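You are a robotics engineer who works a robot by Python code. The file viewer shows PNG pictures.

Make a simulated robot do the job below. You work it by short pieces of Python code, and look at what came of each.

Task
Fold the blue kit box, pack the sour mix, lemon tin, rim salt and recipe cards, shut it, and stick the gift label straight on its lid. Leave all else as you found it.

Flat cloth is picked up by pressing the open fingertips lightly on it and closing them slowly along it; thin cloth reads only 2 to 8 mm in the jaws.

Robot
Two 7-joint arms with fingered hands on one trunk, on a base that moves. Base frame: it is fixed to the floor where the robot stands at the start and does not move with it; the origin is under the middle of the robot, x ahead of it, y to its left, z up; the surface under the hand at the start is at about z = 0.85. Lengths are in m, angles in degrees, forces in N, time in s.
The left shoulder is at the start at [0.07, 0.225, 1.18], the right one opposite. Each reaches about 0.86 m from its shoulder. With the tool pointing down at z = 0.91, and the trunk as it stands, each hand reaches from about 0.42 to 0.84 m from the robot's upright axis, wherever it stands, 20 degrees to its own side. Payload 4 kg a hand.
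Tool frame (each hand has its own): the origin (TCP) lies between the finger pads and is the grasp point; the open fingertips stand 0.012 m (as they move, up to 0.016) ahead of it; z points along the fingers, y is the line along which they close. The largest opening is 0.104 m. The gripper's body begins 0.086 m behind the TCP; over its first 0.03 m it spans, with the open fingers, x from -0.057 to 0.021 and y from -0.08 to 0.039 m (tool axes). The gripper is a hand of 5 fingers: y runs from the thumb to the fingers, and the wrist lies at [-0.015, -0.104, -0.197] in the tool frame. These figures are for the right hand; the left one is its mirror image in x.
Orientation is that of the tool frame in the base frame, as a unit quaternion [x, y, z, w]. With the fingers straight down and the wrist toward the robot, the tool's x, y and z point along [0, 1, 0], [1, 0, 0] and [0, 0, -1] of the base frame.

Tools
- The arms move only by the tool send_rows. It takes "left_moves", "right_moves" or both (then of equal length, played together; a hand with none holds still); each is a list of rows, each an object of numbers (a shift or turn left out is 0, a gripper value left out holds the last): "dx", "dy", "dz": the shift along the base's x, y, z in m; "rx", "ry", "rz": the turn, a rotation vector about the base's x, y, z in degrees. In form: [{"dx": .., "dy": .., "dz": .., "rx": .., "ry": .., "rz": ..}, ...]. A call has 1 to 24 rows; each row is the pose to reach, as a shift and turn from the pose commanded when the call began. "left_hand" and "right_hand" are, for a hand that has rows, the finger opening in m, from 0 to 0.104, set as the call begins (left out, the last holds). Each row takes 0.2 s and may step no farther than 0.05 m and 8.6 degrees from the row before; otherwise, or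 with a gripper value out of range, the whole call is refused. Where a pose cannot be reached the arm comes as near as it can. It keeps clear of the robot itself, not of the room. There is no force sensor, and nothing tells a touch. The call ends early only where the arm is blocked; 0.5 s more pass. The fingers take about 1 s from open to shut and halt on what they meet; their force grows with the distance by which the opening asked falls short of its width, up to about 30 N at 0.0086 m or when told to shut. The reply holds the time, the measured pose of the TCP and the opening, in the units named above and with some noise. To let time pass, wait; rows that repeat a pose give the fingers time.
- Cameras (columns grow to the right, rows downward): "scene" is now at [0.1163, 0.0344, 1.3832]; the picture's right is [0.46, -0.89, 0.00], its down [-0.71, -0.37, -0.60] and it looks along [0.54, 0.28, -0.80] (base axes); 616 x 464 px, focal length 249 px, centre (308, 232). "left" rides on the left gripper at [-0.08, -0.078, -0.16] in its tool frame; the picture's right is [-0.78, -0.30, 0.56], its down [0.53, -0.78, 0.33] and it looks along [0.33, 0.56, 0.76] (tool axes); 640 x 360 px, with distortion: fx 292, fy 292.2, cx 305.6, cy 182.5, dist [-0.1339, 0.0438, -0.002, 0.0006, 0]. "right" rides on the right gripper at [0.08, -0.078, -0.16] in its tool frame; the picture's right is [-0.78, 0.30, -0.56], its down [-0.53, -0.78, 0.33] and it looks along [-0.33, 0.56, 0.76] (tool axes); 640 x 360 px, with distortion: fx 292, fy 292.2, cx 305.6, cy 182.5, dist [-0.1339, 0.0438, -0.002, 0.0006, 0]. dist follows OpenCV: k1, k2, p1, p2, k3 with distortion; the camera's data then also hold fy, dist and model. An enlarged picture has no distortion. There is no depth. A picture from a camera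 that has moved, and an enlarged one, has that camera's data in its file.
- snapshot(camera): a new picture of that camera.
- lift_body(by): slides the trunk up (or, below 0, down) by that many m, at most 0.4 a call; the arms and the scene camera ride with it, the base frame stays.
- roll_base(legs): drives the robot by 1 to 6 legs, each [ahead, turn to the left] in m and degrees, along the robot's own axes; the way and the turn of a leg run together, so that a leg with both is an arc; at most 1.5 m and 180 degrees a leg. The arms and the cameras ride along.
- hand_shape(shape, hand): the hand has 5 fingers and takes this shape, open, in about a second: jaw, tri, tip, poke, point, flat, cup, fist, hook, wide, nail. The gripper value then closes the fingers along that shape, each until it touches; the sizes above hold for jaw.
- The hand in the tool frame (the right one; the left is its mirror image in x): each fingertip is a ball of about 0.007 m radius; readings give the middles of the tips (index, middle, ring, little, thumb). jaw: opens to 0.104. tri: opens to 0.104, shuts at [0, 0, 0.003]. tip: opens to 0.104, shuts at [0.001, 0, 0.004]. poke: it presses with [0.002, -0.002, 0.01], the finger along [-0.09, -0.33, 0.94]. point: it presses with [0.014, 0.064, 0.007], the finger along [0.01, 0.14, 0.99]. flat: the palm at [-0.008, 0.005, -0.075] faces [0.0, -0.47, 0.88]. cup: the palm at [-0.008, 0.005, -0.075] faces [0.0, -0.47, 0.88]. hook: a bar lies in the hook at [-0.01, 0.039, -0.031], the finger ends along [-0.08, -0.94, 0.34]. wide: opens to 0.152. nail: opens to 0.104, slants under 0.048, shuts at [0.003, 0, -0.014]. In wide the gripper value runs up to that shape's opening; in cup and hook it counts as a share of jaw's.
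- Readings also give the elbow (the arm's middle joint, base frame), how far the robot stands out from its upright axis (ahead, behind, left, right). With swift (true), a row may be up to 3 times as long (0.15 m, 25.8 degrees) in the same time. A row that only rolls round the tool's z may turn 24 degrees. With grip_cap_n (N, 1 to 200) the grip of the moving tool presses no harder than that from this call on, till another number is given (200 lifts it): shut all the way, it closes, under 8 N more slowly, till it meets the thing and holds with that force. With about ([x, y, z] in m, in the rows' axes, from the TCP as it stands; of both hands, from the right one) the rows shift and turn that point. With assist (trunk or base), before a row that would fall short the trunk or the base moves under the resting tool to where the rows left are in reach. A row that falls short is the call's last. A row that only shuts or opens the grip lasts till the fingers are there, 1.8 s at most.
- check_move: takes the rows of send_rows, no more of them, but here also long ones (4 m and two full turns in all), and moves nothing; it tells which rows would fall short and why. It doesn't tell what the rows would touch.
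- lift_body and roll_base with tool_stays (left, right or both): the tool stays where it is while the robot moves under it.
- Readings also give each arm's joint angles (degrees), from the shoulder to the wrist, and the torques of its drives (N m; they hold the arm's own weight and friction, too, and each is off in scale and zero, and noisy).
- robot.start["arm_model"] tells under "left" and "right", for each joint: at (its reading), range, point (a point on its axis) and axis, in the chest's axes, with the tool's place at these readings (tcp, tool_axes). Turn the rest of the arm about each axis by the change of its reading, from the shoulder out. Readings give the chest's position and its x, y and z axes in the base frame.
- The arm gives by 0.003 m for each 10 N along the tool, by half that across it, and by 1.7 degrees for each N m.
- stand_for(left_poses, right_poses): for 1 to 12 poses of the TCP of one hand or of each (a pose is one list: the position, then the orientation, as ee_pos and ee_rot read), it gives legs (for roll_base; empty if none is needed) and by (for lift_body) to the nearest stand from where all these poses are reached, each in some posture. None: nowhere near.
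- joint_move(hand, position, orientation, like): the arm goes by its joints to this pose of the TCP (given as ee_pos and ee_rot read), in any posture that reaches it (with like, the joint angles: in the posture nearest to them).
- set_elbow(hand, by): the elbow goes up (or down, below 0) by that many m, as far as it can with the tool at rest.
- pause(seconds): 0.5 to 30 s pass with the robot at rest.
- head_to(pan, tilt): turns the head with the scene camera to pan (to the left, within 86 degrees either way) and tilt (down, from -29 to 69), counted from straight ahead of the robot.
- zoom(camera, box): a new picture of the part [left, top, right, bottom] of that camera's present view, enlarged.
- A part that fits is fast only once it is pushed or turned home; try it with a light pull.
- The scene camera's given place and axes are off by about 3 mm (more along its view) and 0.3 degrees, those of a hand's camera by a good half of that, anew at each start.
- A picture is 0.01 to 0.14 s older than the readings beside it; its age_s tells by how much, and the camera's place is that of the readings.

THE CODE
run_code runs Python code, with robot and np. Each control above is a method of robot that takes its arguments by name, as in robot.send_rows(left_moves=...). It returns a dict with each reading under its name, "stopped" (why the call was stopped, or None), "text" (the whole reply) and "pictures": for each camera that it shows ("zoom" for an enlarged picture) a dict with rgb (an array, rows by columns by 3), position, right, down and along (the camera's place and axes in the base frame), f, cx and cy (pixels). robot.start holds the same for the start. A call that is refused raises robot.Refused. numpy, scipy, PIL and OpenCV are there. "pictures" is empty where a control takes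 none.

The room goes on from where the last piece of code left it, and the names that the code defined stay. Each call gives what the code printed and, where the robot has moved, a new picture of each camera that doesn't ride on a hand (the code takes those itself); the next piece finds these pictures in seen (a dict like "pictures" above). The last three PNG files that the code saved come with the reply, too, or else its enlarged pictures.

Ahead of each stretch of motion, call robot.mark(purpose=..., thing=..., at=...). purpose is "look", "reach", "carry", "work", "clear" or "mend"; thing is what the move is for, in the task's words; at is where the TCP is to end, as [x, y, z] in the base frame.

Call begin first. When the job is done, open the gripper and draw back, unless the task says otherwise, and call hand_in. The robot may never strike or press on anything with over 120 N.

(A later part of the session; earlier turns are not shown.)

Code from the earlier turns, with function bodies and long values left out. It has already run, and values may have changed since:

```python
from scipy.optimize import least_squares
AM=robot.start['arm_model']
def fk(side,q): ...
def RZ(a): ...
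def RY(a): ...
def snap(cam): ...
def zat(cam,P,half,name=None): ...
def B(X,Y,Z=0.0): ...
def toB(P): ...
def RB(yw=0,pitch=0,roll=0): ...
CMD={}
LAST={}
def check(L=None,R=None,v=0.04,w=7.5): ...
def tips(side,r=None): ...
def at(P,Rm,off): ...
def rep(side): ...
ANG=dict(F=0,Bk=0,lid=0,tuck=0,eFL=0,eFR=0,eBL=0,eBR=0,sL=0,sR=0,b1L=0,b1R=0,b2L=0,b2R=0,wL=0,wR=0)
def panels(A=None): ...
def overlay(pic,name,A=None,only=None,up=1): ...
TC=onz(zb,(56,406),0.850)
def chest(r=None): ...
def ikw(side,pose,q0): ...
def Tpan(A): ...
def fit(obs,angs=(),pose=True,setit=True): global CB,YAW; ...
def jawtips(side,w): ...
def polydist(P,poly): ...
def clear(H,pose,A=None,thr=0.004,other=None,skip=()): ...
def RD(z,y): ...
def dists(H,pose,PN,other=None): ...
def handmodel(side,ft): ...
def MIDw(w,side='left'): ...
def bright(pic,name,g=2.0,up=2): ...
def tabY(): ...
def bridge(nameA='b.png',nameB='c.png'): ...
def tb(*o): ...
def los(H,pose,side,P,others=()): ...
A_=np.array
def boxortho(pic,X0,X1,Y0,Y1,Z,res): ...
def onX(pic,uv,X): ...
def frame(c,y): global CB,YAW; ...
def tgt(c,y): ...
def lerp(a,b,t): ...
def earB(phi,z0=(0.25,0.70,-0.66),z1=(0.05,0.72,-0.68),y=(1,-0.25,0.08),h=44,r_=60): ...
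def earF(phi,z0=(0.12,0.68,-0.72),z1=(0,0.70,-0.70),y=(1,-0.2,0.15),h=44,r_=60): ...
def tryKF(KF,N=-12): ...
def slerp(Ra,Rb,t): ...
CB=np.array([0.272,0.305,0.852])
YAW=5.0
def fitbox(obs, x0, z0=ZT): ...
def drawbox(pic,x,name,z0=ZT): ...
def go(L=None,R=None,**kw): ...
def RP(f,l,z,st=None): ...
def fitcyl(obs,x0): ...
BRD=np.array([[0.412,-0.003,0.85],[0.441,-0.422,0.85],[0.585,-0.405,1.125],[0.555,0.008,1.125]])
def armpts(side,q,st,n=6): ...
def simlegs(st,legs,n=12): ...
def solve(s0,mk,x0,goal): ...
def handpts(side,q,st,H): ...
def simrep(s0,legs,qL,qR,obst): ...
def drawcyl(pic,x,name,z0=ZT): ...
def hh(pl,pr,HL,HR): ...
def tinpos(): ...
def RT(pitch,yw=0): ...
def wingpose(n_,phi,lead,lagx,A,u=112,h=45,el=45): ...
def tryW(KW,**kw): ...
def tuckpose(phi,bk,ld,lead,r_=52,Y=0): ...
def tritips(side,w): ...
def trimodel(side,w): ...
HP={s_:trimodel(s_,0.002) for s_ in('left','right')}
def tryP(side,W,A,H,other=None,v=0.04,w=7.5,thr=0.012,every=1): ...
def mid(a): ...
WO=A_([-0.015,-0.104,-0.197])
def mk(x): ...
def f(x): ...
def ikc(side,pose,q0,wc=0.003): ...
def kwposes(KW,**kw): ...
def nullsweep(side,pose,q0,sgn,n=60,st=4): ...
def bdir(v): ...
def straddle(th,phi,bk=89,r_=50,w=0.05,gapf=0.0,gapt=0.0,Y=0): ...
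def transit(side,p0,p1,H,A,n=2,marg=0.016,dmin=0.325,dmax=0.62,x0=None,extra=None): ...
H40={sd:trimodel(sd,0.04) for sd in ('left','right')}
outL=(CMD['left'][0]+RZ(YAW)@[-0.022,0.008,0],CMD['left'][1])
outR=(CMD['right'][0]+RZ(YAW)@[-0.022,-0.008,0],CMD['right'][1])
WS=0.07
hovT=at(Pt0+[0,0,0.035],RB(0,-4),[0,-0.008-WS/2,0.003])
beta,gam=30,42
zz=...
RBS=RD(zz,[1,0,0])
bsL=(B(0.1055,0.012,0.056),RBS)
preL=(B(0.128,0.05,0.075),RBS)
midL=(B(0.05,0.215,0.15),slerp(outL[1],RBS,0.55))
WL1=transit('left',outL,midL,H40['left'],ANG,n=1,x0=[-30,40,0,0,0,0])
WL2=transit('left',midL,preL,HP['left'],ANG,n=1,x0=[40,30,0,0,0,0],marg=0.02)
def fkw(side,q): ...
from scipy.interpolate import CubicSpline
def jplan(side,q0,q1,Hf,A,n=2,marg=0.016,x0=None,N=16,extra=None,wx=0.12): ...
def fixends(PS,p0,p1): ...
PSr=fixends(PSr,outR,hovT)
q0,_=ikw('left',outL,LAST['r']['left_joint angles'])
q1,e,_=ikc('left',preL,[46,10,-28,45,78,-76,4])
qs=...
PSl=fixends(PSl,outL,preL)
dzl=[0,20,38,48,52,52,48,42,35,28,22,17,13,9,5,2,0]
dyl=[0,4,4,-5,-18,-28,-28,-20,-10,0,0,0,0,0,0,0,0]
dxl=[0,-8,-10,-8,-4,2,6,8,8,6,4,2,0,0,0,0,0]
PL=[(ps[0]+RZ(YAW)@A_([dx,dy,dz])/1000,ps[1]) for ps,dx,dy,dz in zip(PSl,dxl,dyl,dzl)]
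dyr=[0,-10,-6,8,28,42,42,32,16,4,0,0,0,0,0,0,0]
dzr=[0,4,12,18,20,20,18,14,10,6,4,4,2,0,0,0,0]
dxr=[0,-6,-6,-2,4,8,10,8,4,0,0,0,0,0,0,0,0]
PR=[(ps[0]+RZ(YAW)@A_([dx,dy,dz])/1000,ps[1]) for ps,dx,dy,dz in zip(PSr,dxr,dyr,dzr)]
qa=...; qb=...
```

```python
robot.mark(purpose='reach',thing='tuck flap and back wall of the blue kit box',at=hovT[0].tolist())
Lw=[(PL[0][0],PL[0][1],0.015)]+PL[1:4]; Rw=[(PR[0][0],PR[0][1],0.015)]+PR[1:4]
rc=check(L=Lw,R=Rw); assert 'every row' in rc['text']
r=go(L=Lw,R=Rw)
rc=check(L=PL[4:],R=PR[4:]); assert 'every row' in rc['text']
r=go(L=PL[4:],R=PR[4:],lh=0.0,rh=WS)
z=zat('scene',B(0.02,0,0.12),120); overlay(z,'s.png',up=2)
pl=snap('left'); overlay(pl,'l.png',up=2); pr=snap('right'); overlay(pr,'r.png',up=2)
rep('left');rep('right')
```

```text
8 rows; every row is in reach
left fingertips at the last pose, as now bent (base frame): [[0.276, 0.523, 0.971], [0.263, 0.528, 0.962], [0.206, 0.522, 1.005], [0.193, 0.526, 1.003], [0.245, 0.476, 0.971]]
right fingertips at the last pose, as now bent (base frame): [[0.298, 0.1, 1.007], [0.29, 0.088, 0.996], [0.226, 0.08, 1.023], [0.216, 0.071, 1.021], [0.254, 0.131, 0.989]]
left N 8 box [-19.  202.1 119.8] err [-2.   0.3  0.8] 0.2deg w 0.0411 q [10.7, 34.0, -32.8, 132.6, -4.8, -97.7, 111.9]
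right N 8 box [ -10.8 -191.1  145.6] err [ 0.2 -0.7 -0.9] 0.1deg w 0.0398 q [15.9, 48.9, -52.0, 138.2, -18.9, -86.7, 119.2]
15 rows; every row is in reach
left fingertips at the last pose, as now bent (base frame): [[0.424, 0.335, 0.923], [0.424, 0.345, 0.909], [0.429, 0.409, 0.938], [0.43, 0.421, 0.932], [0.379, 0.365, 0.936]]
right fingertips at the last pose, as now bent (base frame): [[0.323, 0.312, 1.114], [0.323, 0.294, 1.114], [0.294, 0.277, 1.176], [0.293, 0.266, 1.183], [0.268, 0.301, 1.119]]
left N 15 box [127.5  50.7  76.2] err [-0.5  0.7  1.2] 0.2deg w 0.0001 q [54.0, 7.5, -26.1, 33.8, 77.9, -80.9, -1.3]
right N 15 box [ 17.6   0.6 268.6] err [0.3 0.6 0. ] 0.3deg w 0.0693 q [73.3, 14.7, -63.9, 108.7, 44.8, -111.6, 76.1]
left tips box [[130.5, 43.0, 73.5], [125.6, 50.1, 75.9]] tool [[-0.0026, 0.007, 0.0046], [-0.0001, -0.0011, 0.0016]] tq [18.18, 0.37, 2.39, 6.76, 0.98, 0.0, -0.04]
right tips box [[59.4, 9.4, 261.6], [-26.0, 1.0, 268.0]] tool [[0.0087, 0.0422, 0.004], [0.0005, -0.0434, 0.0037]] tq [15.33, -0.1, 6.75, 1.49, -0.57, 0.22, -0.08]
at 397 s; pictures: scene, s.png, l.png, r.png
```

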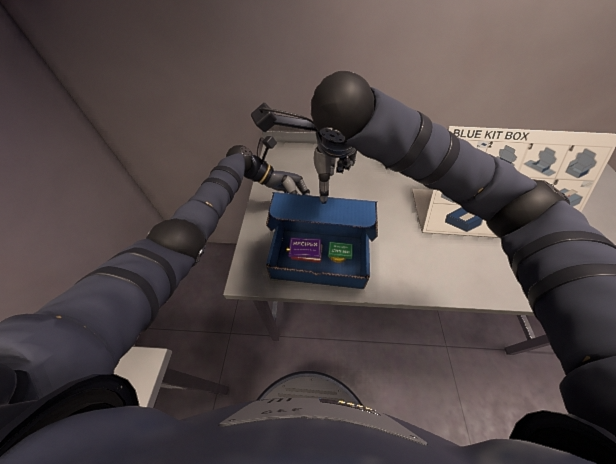

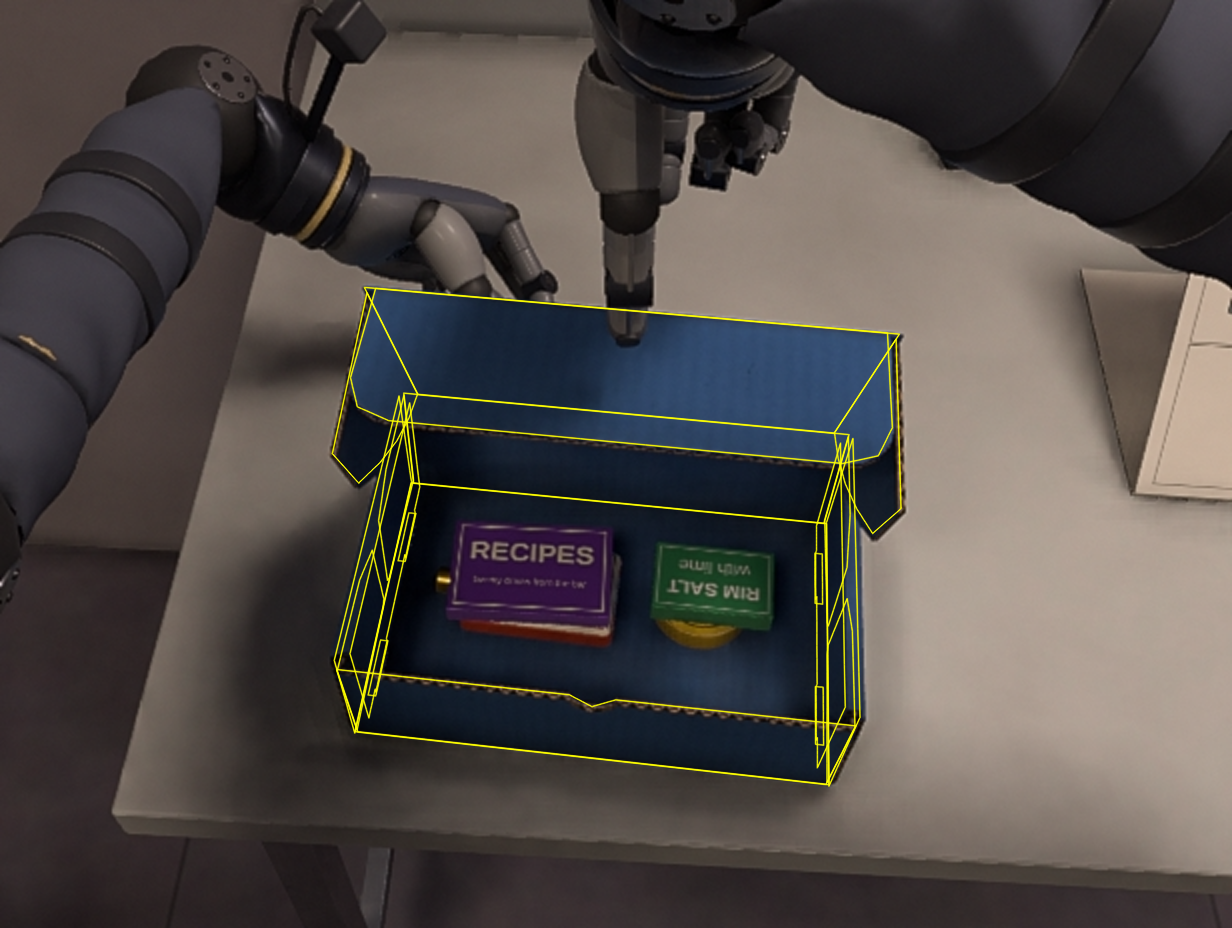

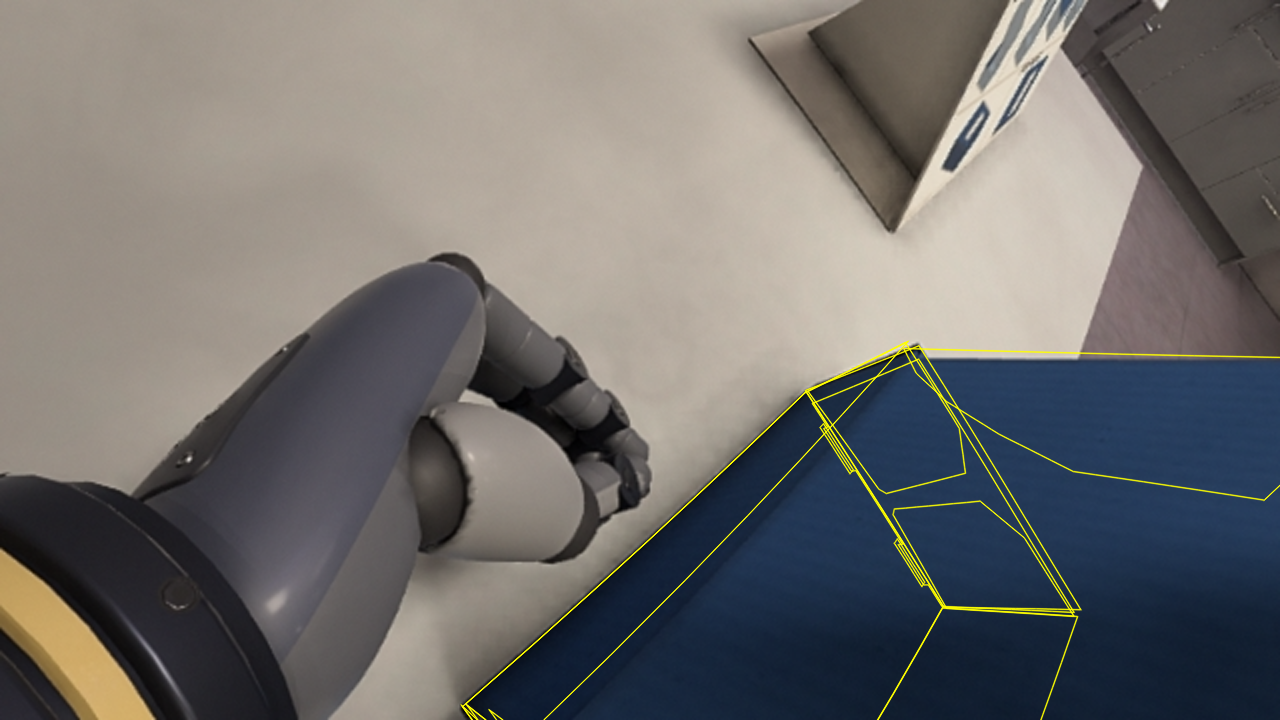

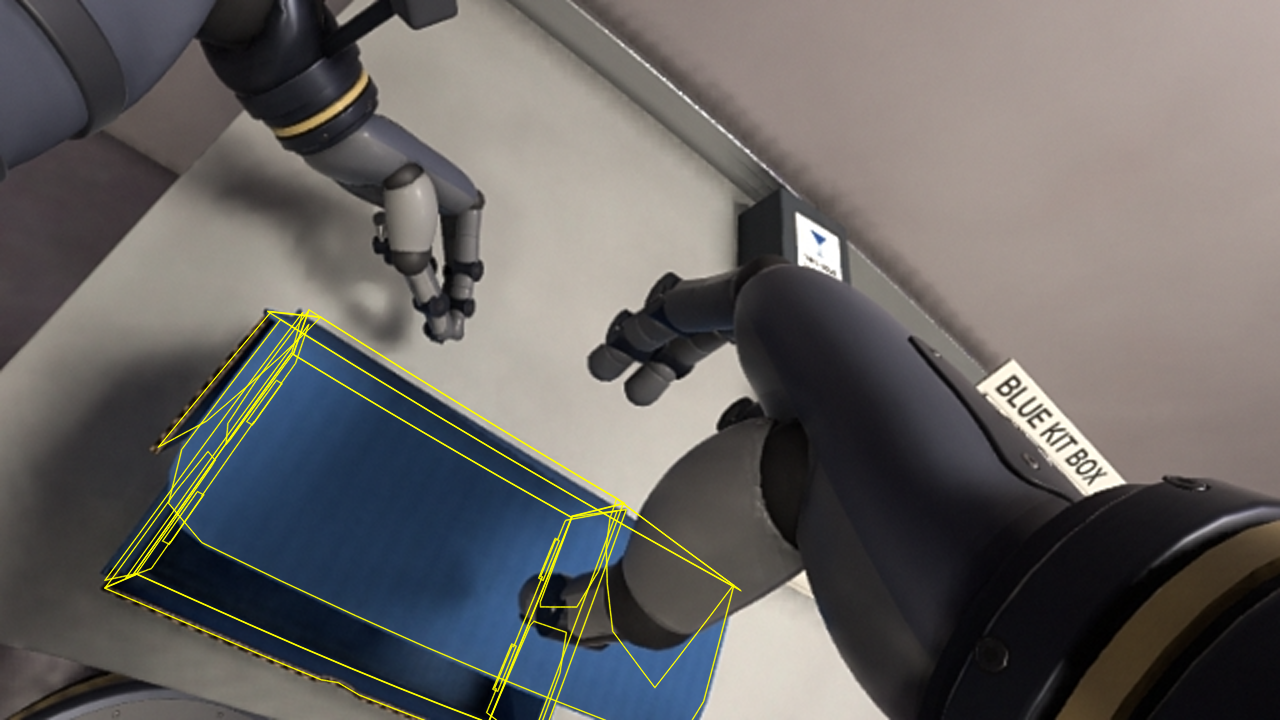

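```python
zl=zat('left',B(0.085,-0.115,0.06),70); overlay(zl,'l.png',up=1.5,only=('Bk','lid','sR')); bright(zl,'l2.png',2,1.5)
HLa=handmodel('left',A_(LAST['r']['left_fingertips']))
for X in (0.1055,0.102,0.099):
    print(X,clear(HLa,(B(X,0.012,0.056),RBS),{'Bk':87,'lid':26.4},0.012))
```

```text
0.1055 Bk:t3=8 Bk:t2=8 lid:t2=8 lid:t3=9 Bk:m3=12
0.102 Bk:t2=4 Bk:t3=5 lid:t3=5 lid:t2=5 Bk:m3=8 Bk:i3=12
0.099 Bk:t2=1 Bk:t3=2 lid:t3=2 lid:t2=2 Bk:m3=5 Bk:i3=9 Bk:t1=11 lid:t1=11
at 397 s; pictures: l.png, l2.png
```

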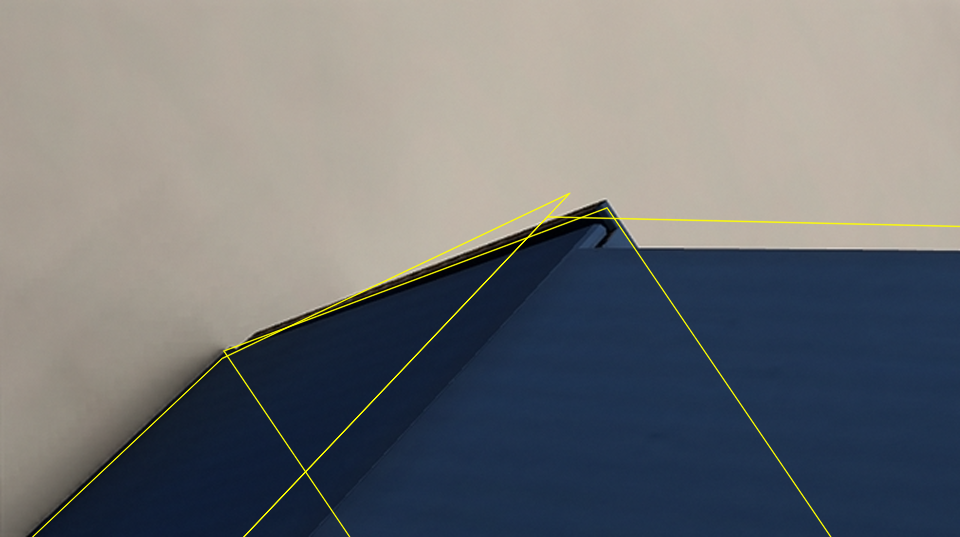

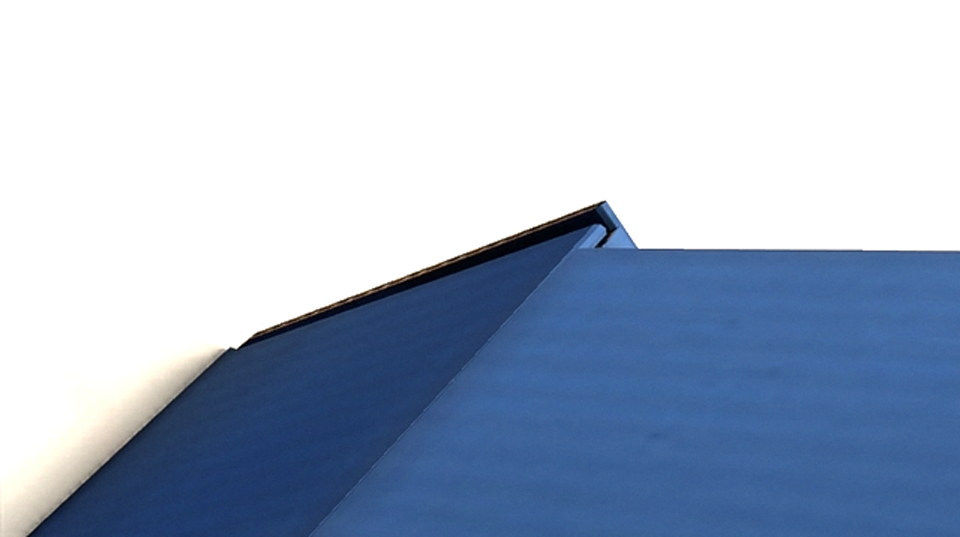

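```python
ANG.update(Bk=91,lid=22)
obs=[(zl,A_([598,226])/1.5,'Bk',(160,-123)),(zl,A_([580,250])/1.5,'lid',(160,-115)),(z,A_([357,731])/2,'base',(-82.2,124.5)),(z,A_([829,784])/2,'base',(-82.2,-124.5)),
(z,A_([364,288])/2,'lid',(320,115)),(z,A_([902,335])/2,'lid',(320,-115)),(pr,A_([267,311])/2,'lid',(320,115)),(z,A_([384,423])/2,'tuck',(392.6,90)),(z,A_([858,465])/2,'tuck',(392.6,-90)),(z,A_([592,707])/2,'F',(-149,0)),(pr,A_([203,545])/2,'tuck',(392.6,90))]
fit(obs,('Bk','lid','tuck','F'),pose=True)
for X in (0.099,0.096,0.093):
    print(X,clear(HLa,(B(X,0.012,0.05),RBS),ANG,0.012))
```

```text
pose [0.2791 0.3002 1.2407] {'Bk': np.float64(91.5), 'lid': np.float64(19.8), 'tuck': np.float64(67.4), 'F': np.float64(86.5)} res [-0.5  0.6 -1.2  0.6  0.  -0.3  0.6  0.4  0.8 -0.4  0.4  0.1  0.6  1.4
  2.3 -1.4 -4.7 -0.5  0.7  0.1 -0.5  1.1]
0.099 Bk:t3=7 Bk:t2=7 Bk:m3=9 lid:t2=10 lid:t3=11
0.096 Bk:t2=4 Bk:t3=4 Bk:m3=6 lid:t2=7 lid:t3=8 Bk:i3=10 Bk:t1=11 lid:t1=11
0.093 Bk:t2=1 Bk:t3=1 Bk:m3=3 lid:t2=4 lid:t3=6 Bk:i3=7 Bk:t1=8 lid:t1=8
at 397 s; pictures: none, as the robot has not moved
```

```python
r=robot.hand_shape(shape='jaw',hand='right'); LAST['r']=r; print(r['stopped'])
HJ=handmodel('right',jawtips('right',WS))
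bsL=(B(0.093,0.012,0.05),RBS)
def strad(th,phi,gf=0,gt=0,pmin=-4,bk=91):
    ps,A,pitch,a,tip=straddle(th,phi,bk,gapf=gf,gapt=gt,w=WS)
    if pitch<pmin:
        Pt=ps[0]+ps[1]@[0,-0.008-WS/2,0.003]; ps=at(Pt,RB(0,pmin),[0,-0.008-WS/2,0.003])
    print(th,phi,'TCP',np.round(toB(ps[0])*1000),'pitch %.0f a %.0f'%(pitch,a),'tip',np.round(tip),clear(HJ,ps,A,0.02),'hh %.3f'%hh(bsL,ps,HLa,HJ))
    return ps
S0=strad(68.7,67.4,14,4); S1=[strad(62,76,8),strad(55,85,3),strad(46,93,1),strad(39,99,0)]
rc=check(L=[(B(0.11,0.018,0.054),RBS),(bsL[0],RBS,0.01)],R=[S0]); assert 'every row' in rc['text']
r=go(L=[(B(0.11,0.018,0.054),RBS,0.025),(bsL[0],RBS,0.01)],R=[(S0[0],S0[1],0.012)],rh=WS)
robot.mark(purpose='work',thing='tuck flap of the blue kit box',at=S1[-1][0].tolist())
rc=check(R=S1,v=0.012); assert 'every row' in rc['text']
r=go(R=S1,v=0.012)
A={'Bk':91,'lid':50,'tuck':99,'wL':88,'wR':88}
z=zat('scene',B(-0.02,0,0.10),110); overlay(z,'s.png',A,up=2)
pl=snap('left'); overlay(pl,'l.png',A,up=2); pr=snap('right'); overlay(pr,'r.png',A,up=2)
rep('left');rep('right')
```

```text
None
68.7 67.4 TCP [ 16.   0. 241.] pitch -20 a 25 tip [-50.  -0. 229.] tuck:t3=4 hh 0.083
62 76 TCP [ -2.   0. 215.] pitch -14 a 37 tip [-65.   0. 201.] tuck:t3=0 lid:i3=17 lid:m3=17 lid:r3=20 hh 0.090
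55 85 TCP [-15.  -0. 191.] pitch -9 a 47 tip [-74.  -0. 173.] tuck:t3=0 lid:i3=8 lid:m3=8 lid:r3=11 tuck:t2=19 lid:i2=20 hh 0.098
46 93 TCP [-28.   0. 164.] pitch -1 a 54 tip [-80.  -0. 140.] tuck:t3=0 lid:m3=1 lid:i3=1 lid:r3=4 lid:i2=13 lid:m2=14 lid:l3=15 lid:r2=16 hh 0.102
39 99 TCP [-33.   0. 146.] pitch 5 a 60 tip [-80.   0. 116.] lid:m3=0 lid:i3=0 tuck:t3=0 lid:r3=3 lid:i2=12 lid:m2=13 lid:l3=14 lid:r2=15 hh 0.099
3 rows; every row is in reach
left fingertips at the last pose, as now bent (base frame): [[0.374, 0.307, 0.899], [0.37, 0.319, 0.893], [0.404, 0.375, 0.917], [0.405, 0.386, 0.911], [0.369, 0.313, 0.902]]
right fingertips at the last pose, as now bent (base frame): [[0.353, 0.308, 1.085], [0.354, 0.291, 1.084], [0.354, 0.275, 1.087], [0.353, 0.259, 1.106], [0.236, 0.299, 1.095]]
left N 4 box [93.4 12.6 52. ] err [0.4 0.6 2. ] 0.4deg w 0.0001 q [44.9, 7.3, -27.4, 47.0, 75.7, -77.3, 5.1]
right N 4 box [ 17.7  -0.5 239.6] err [ 1.6 -0.4 -1. ] 0.3deg w 0.0711 q [75.8, 18.0, -72.1, 109.6, 47.1, -104.6, 81.2]
9 rows; every row is in reach
right fingertips at the last pose, as now bent (base frame): [[0.288, 0.306, 0.998], [0.289, 0.289, 0.998], [0.29, 0.273, 1.002], [0.288, 0.258, 1.014], [0.205, 0.299, 0.991]]
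right N 9 box [-32.1   0.3 149.3] err [1.3 0.3 2.9] 0.6deg w 0.0703 q [69.5, 19.4, -89.6, 120.9, 27.5, -102.5, 97.3]
left tips box [[96.7, 3.7, 47.9], [91.8, 10.8, 50.4]] tool [[-0.0026, 0.007, 0.0046], [-0.0001, -0.0011, 0.0016]] tq [17.23, 0.01, 2.78, 6.34, 1.01, 0.19, -0.04]
right tips box [[12.8, 5.9, 150.2], [-73.0, 0.5, 142.6]] tool [[0.0057, 0.0447, 0.0037], [0.0001, -0.0414, 0.0025]] tq [9.95, -0.28, 4.09, 1.99, 0.53, -0.08, -0.05]
at 403 s; pictures: scene, s.png, l.png, r.png
```

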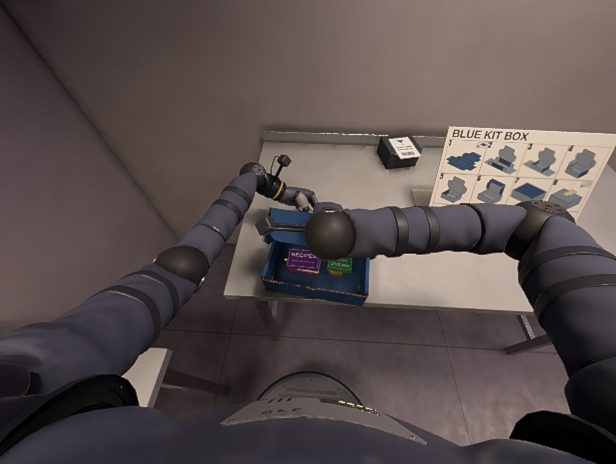

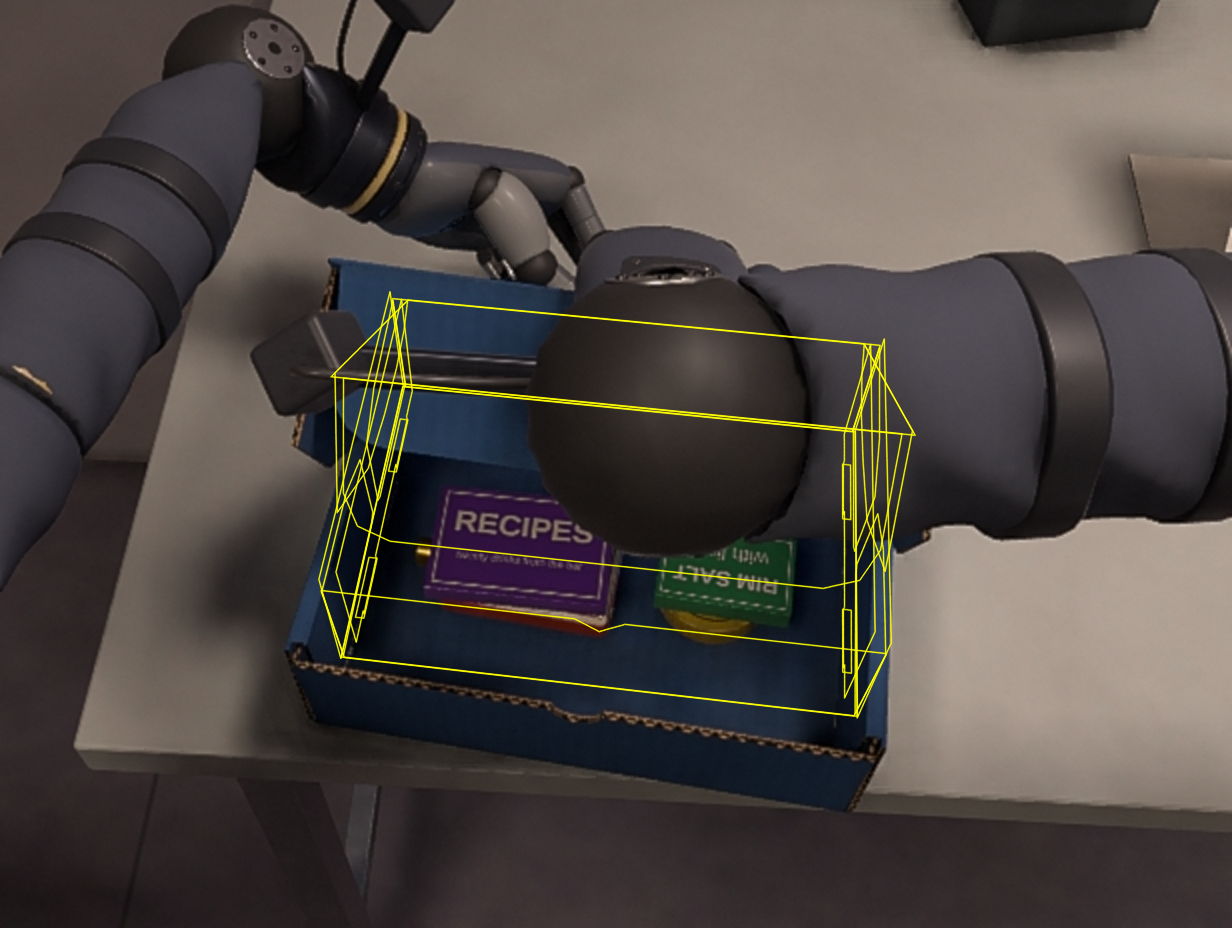

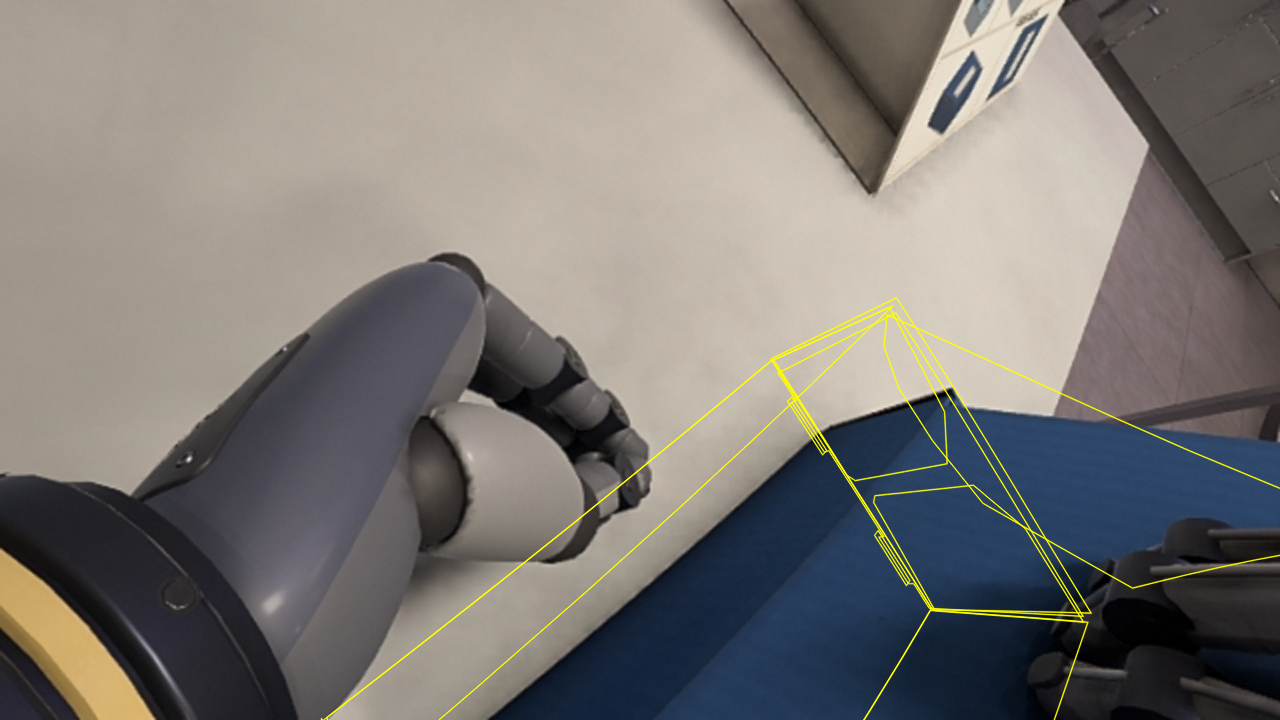

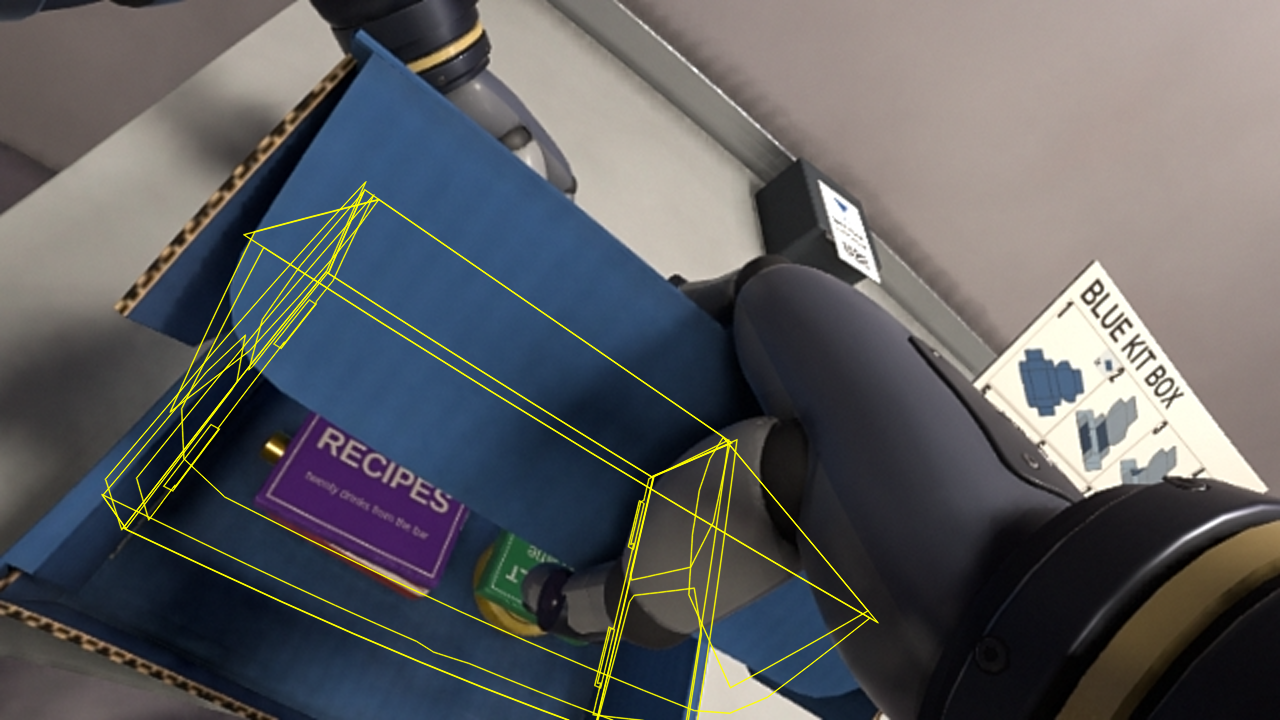

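```python
CBs=CB.copy(); YAWs=YAW
CB=CB+[-0.04,0,0]; ANG.update(lid=24,tuck=105,wL=84,wR=84)
obs=[(z,A_([316,722])/2,'base',(-82.2,124.5)),(z,A_([850,808])/2,'base',(-82.2,-124.5)),(z,A_([331,260])/2,'lid',(320,115)),(z,A_([294,443])/2,'wL',(289.3,184)),(z,A_([927,537])/2,'wR',(289.3,-184)),(z,A_([578,719])/2,'F',(-149,0)),
(pr,A_([360,33])/2,'lid',(320,115)),(pr,A_([120,312])/2,'wL',(289.3,184)),(pl,A_([828,428])/2,'base',(82.2,-124.5)),(pl,A_([943,400])/2,'Bk',(160,-123)),(pr,A_([272,380])/2,'tuck',(392.6,90)),(z,A_([392,452])/2,'tuck',(392.6,90))]
fit(obs,('Bk','lid','tuck','F','wL','wR'),pose=True)
overlay(z,'s.png',up=2); overlay(pl,'l.png',up=2); overlay(pr,'r.png',up=2)
for t_ in tips('right')[[0,1,2,4]]:
    v=np.r_[toB(t_)*1000,1]; print(np.round(v[:3]),'lid',np.round((np.linalg.inv(Tpan({})['lid'])@v)[:3],1),'tuck',np.round((np.linalg.inv(Tpan({})['tuck'])@v)[:3],1))
print([np.round(((B(x_,y_,0)-np.r_[TC[:2],0] if len(TC)==2 else B(x_,y_,0)-TC)@RZ(5))[:2],3) for x_,y_ in ((-.083,.125),(-.083,-.125))])
```

```text
pose [ 0.2388  0.2991 -1.5712] {'Bk': np.float64(91.5), 'lid': np.float64(22.7), 'tuck': np.float64(119.4), 'F': np.float64(85.6), 'wL': np.float64(82.6), 'wR': np.float64(83.6)} res [ 1.1  0.1 -0.9  1.4  0.3 -0.6  0.4  0.2  0.  -0.   0.5  0.1 -1.1  0.9
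 -0.6  0.3 -3.6  0.5  4.5 -2.9  1.1  1.4 -3.5 -2.7]
[ 53.   9. 150.] lid [237.3   8.7  -4.5] tuck [356.6   8.7  74.3]
[ 53.  -8. 150.] lid [237.   -8.3  -5.3] tuck [356.2  -8.3  74.9]
[ 52. -24. 154.] lid [240.8 -24.1  -5.3] tuck [354.2 -24.1  71.6]
[-33.  -1. 143.] lid [265.4  -0.9  76.5] tuck [413.4  -0.9  10. ]
[array([ 0.018, -0.112]), array([-0.011, -0.36 ])]
at 403 s; pictures: s.png, l.png, r.png
```

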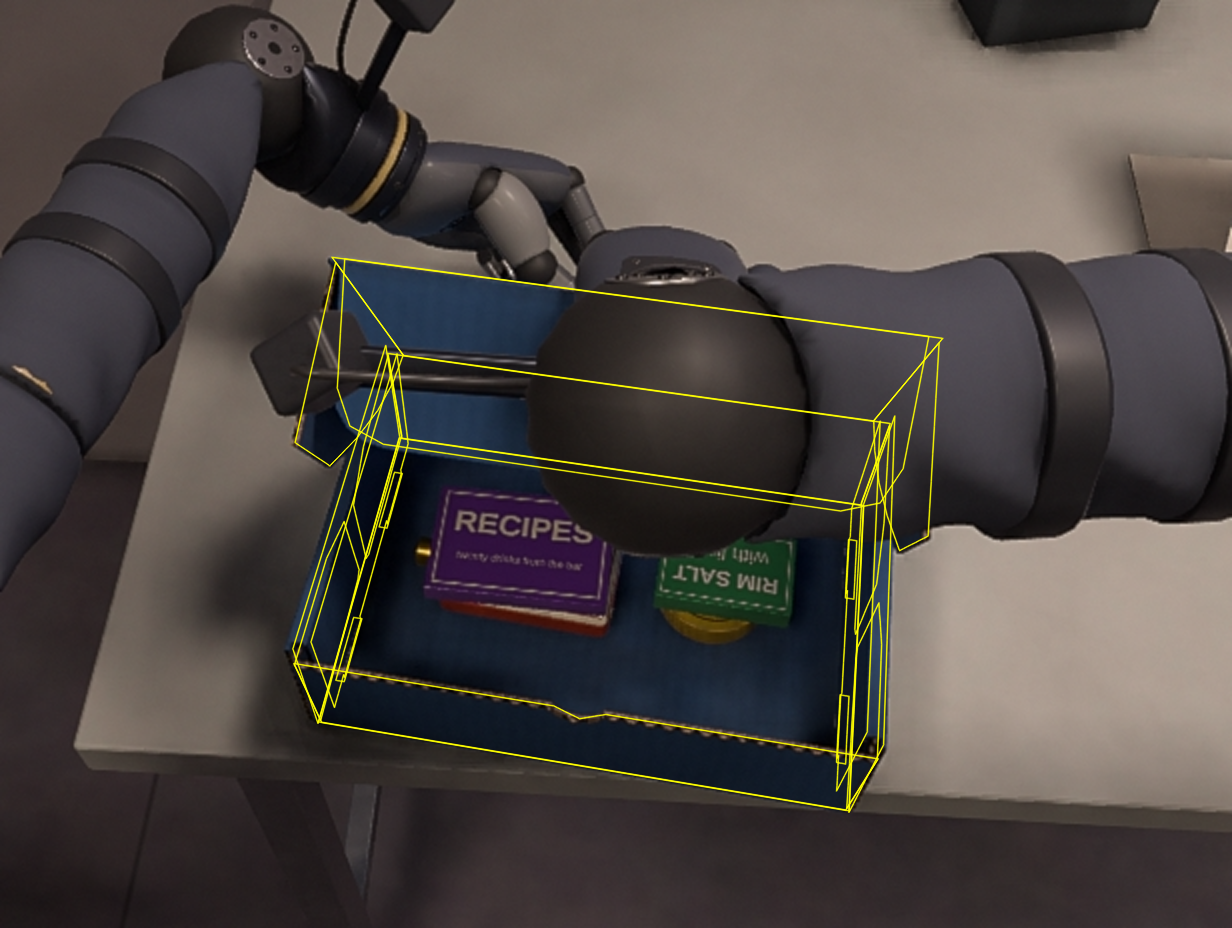

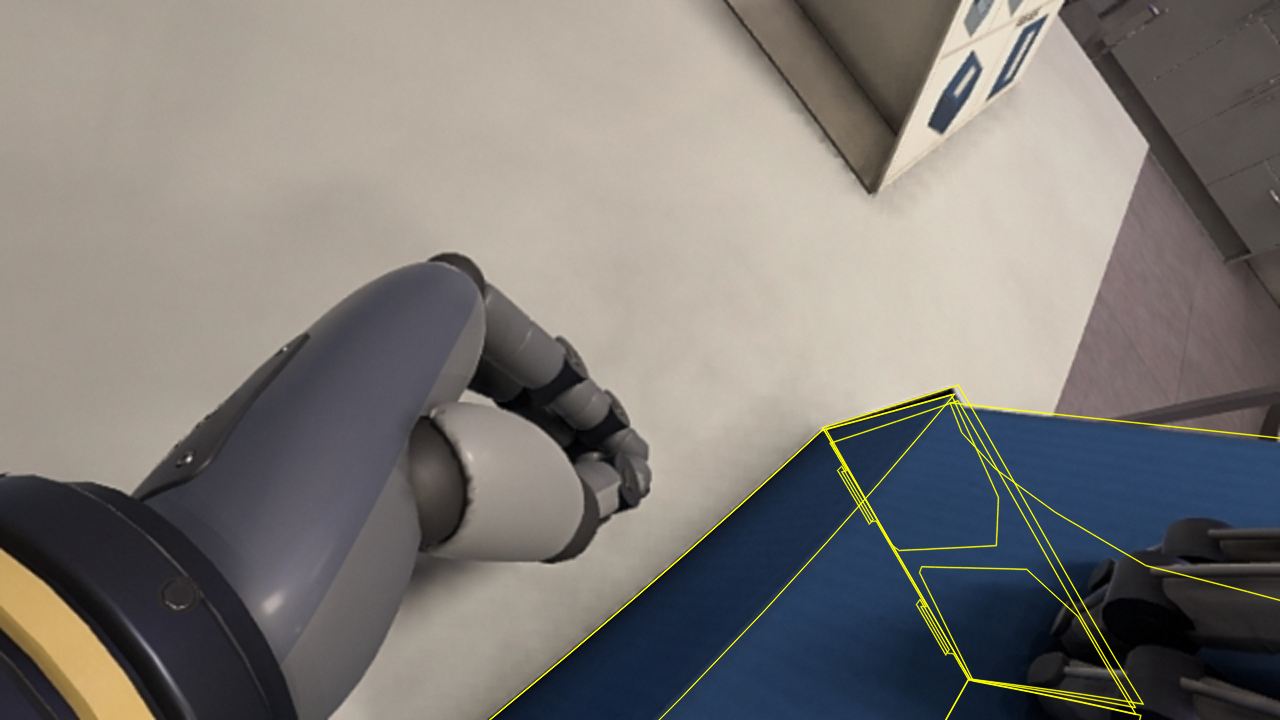

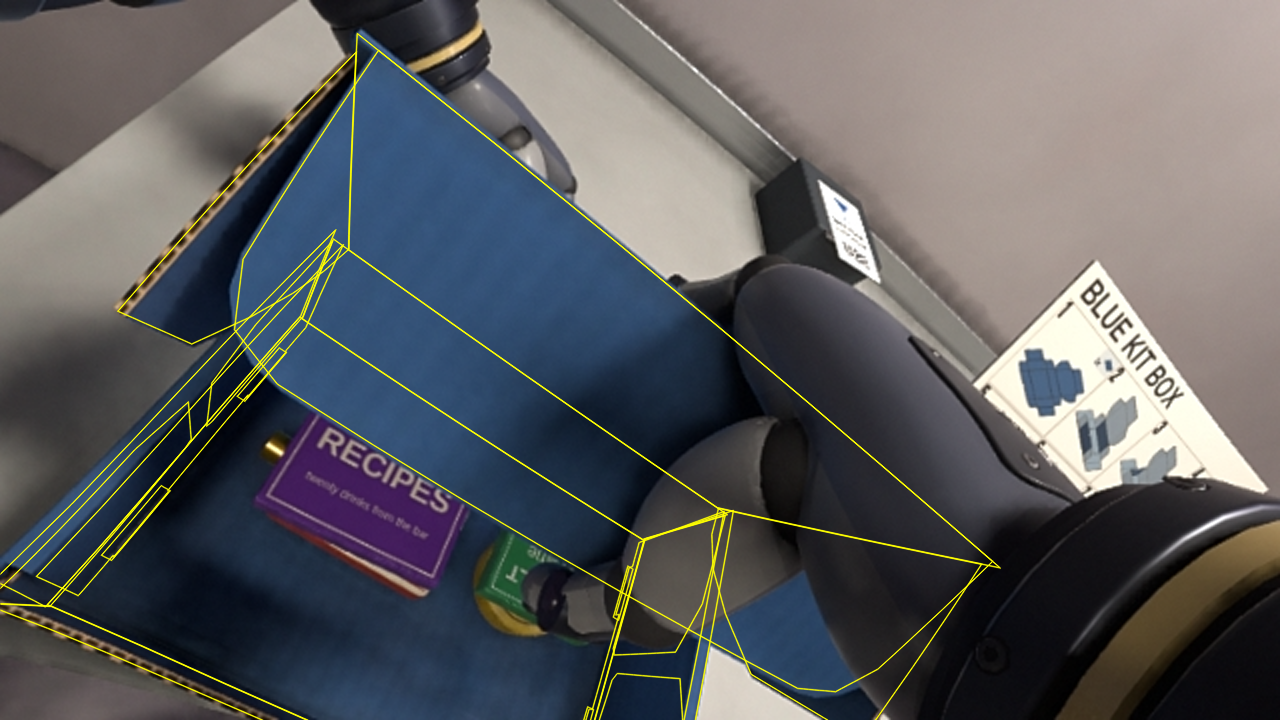

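```python
z3=zat('right',B(0.045,0.118,0.085),60); bright(z3,'c.png',2.2,1.5)
z2=zat('scene',B(0.03,0.118,0.10),30); bright(z2,'b.png',2.2,1.5)
z4=zat('left',B(0.05,0.0,0.16),150); bright(z4,'a.png',1.8,1.5)
def wrench(side,q,dt):
    c,A=chest(); p,R_,pts=fk(side,q); J=[]
    for i in range(7):
        dq=np.zeros(7); dq[i]=0.01; p2,R2,_=fk(side,A_(q)+dq); J.append(A@(p2-p)/np.radians(0.01))
    return np.round(RZ(YAW).T@np.linalg.lstsq(A_(J),A_(dt),rcond=None)[0],1)
print('L',wrench('left',[0.8,19.1,-42.8,131.6,-42.4,-82.2,138.5],A_([3.15,-2.72,-4.43,5.98,2.54,2.45,-0.59])-[5.5,1.15,2.09,6.43,-0.94,0.62,-0.03]))
print('R',wrench('right',[11.3,23.3,-56.2,130.4,-43.3,-97.5,149.5],A_([4.6,-2.17,-1.32,4.99,1.71,2.6,-0.67])-[5.44,1.96,2.83,5.59,-1.1,0.4,-0.15]))
print(clear(HJ,(A_(LAST['r']['right_ee_pos']),CMD['right'][1]),ANG,0.012))
```

```text
L [ -0.6 -15.5  -4.3]
R [ 2.4 14.2 -4.8]
lid:palm=-8 tuck:palm=-8 lid:i3=-7 lid:m3=-6 lid:l1=-5 tuck:l1=-5 lid:i1=-4 lid:r3=-3
at 403 s; pictures: c.png, b.png, a.png
```

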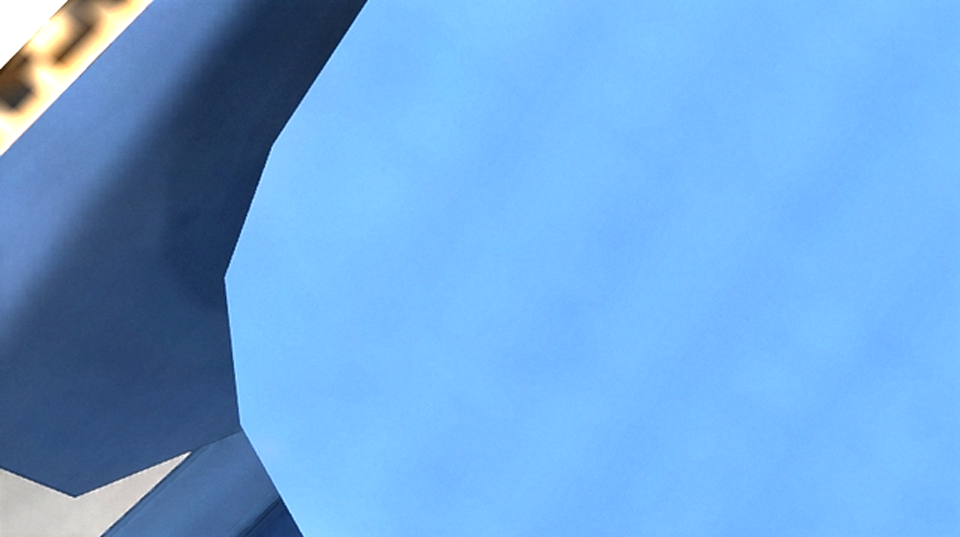

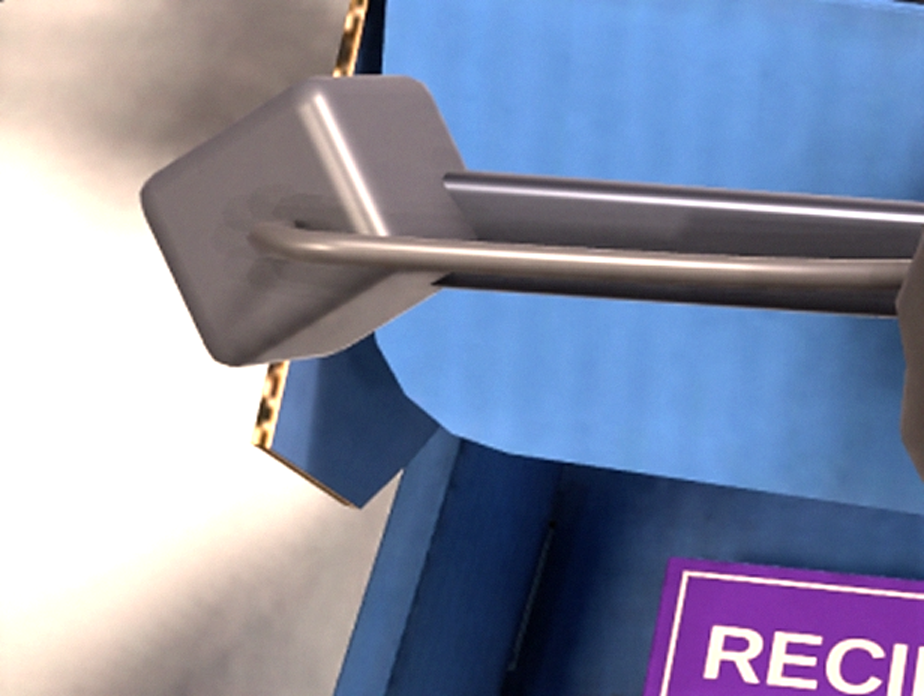

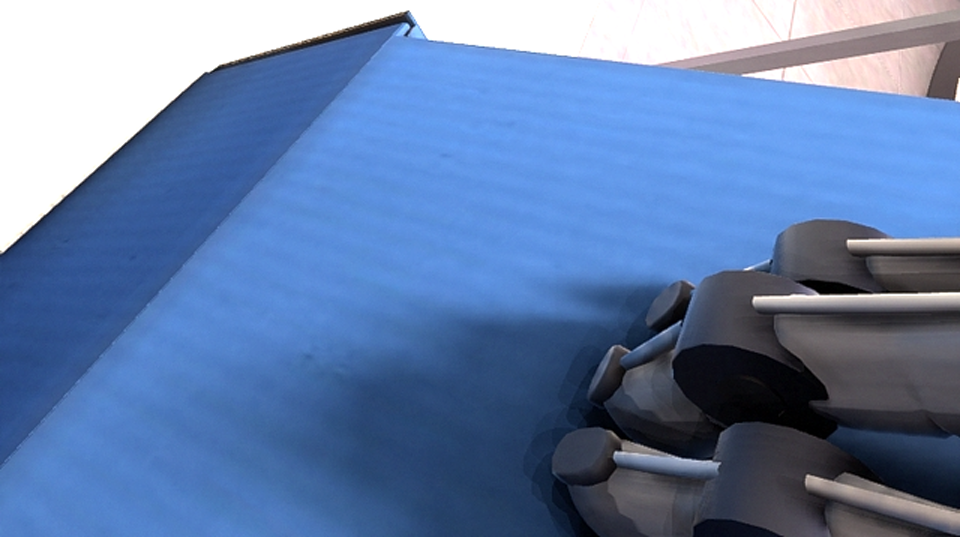

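```python
print(np.round(toB(CMD['right'][0])*1000,1))
dX=RZ(YAW)@[0.038,0,0]
Pb=(CMD['right'][0]+dX,CMD['right'][1]); Hh=B(0.080,0,0.078)+dX
def abouth(ps,al,dz=0):
    Rr=RZ(YAW)@RY(-al)@RZ(YAW).T; return (Hh+Rr@(ps[0]-Hh)+[0,0,dz],Rr@ps[1])
q=LAST['r']['right_joint angles']; CBk=CB.copy(); CB=CB+dX
HJa=handmodel('right',A_(LAST['r']['right_fingertips']))
for al in (0,10,20,26,32):
    ps=abouth(Pb,al); q,e=ikw('right',ps,q); A={'lid':22.7+al}
    print(al,np.round(toB(ps[0])*1000),np.round(q),round(e,1),np.round(ps[0]+ps[1]@WO,3),clear(HJa,ps,A,0.025,skip=('lid','tuck')),'hh %.3f'%hh(CMD['left'],ps,HLa,HJa))
CB=CBk
rc=check(R=[Pb]+[abouth(Pb,al) for al in (10,20,26,32)],v=0.015)
```

```text
[  6.8   0.5 146.4]
0 [  7.   1. 146.] [ 71.  21. -88. 115.  29. -96.  93.] 0.0 [0.162 0.281 1.185]  hh 0.073
10 [ -4.   1. 133.] [  69.   19.  -96.  118.   15. -100.   99.] 0.0 [0.121 0.282 1.147]  hh 0.076
20 [-12.   1. 117.] [  66.   17. -104.  119.    1. -104.  104.] 0.0 [0.087 0.283 1.103]  hh 0.079
26 [-16.   1. 107.] [  65.   15. -109.  117.   -7. -107.  107.] 0.0 [0.07  0.283 1.074] F:t3=23 F:t2=23 hh 0.079
32 [-18.   1.  97.] [  63.   14. -114.  115.  -15. -110.  109.] 0.0 [0.057 0.284 1.044] F:t2=13 F:t3=14 F:t1=21 hh 0.079
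7 rows; every row is in reach
right fingertips at the last pose, as now bent (base frame): [[0.296, 0.306, 0.972], [0.296, 0.289, 0.973], [0.293, 0.272, 0.975], [0.286, 0.257, 0.985], [0.229, 0.298, 0.922]]
at 403 s; pictures: scene
```

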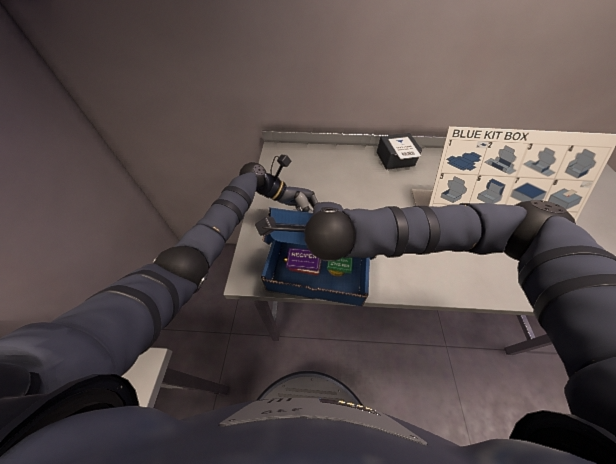

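```python
robot.mark(purpose='mend',thing='blue kit box',at=Pb[0].tolist())
r=go(R=[Pb,abouth(Pb,6),abouth(Pb,12)],v=0.012,w=4)
CB=CB+dX
A={'lid':33,'wL':88,'wR':88}
z=zat('scene',B(-0.02,0,0.10),110); overlay(z,'s.png',A,up=2)
pl=snap('left'); overlay(pl,'l.png',A,up=2); pr=snap('right'); overlay(pr,'r.png',A,up=2)
rep('left');rep('right')
```

```text
right N 7 box [ 30.4   2.6 134.8] err [-1.8  2.1  5.1] 0.9deg w 0.0688 q [68.8, 18.7, -96.5, 119.2, 13.8, -101.7, 99.4]
left tips box [[96.1, 12.5, 48.4], [90.9, 19.4, 50.9]] tool [[-0.0026, 0.007, 0.0046], [-0.0001, -0.0011, 0.0016]] tq [17.48, -0.42, 2.79, 6.64, 1.01, 0.05, -0.03]
right tips box [[32.8, 9.9, 142.7], [-48.9, 0.6, 119.1]] tool [[0.0053, 0.0413, 0.0039], [0.0002, -0.0441, 0.0033]] tq [10.32, 0.45, 4.93, 0.03, -0.08, -0.12, 0.02]
at 405 s; pictures: scene, s.png, l.png, r.png
```

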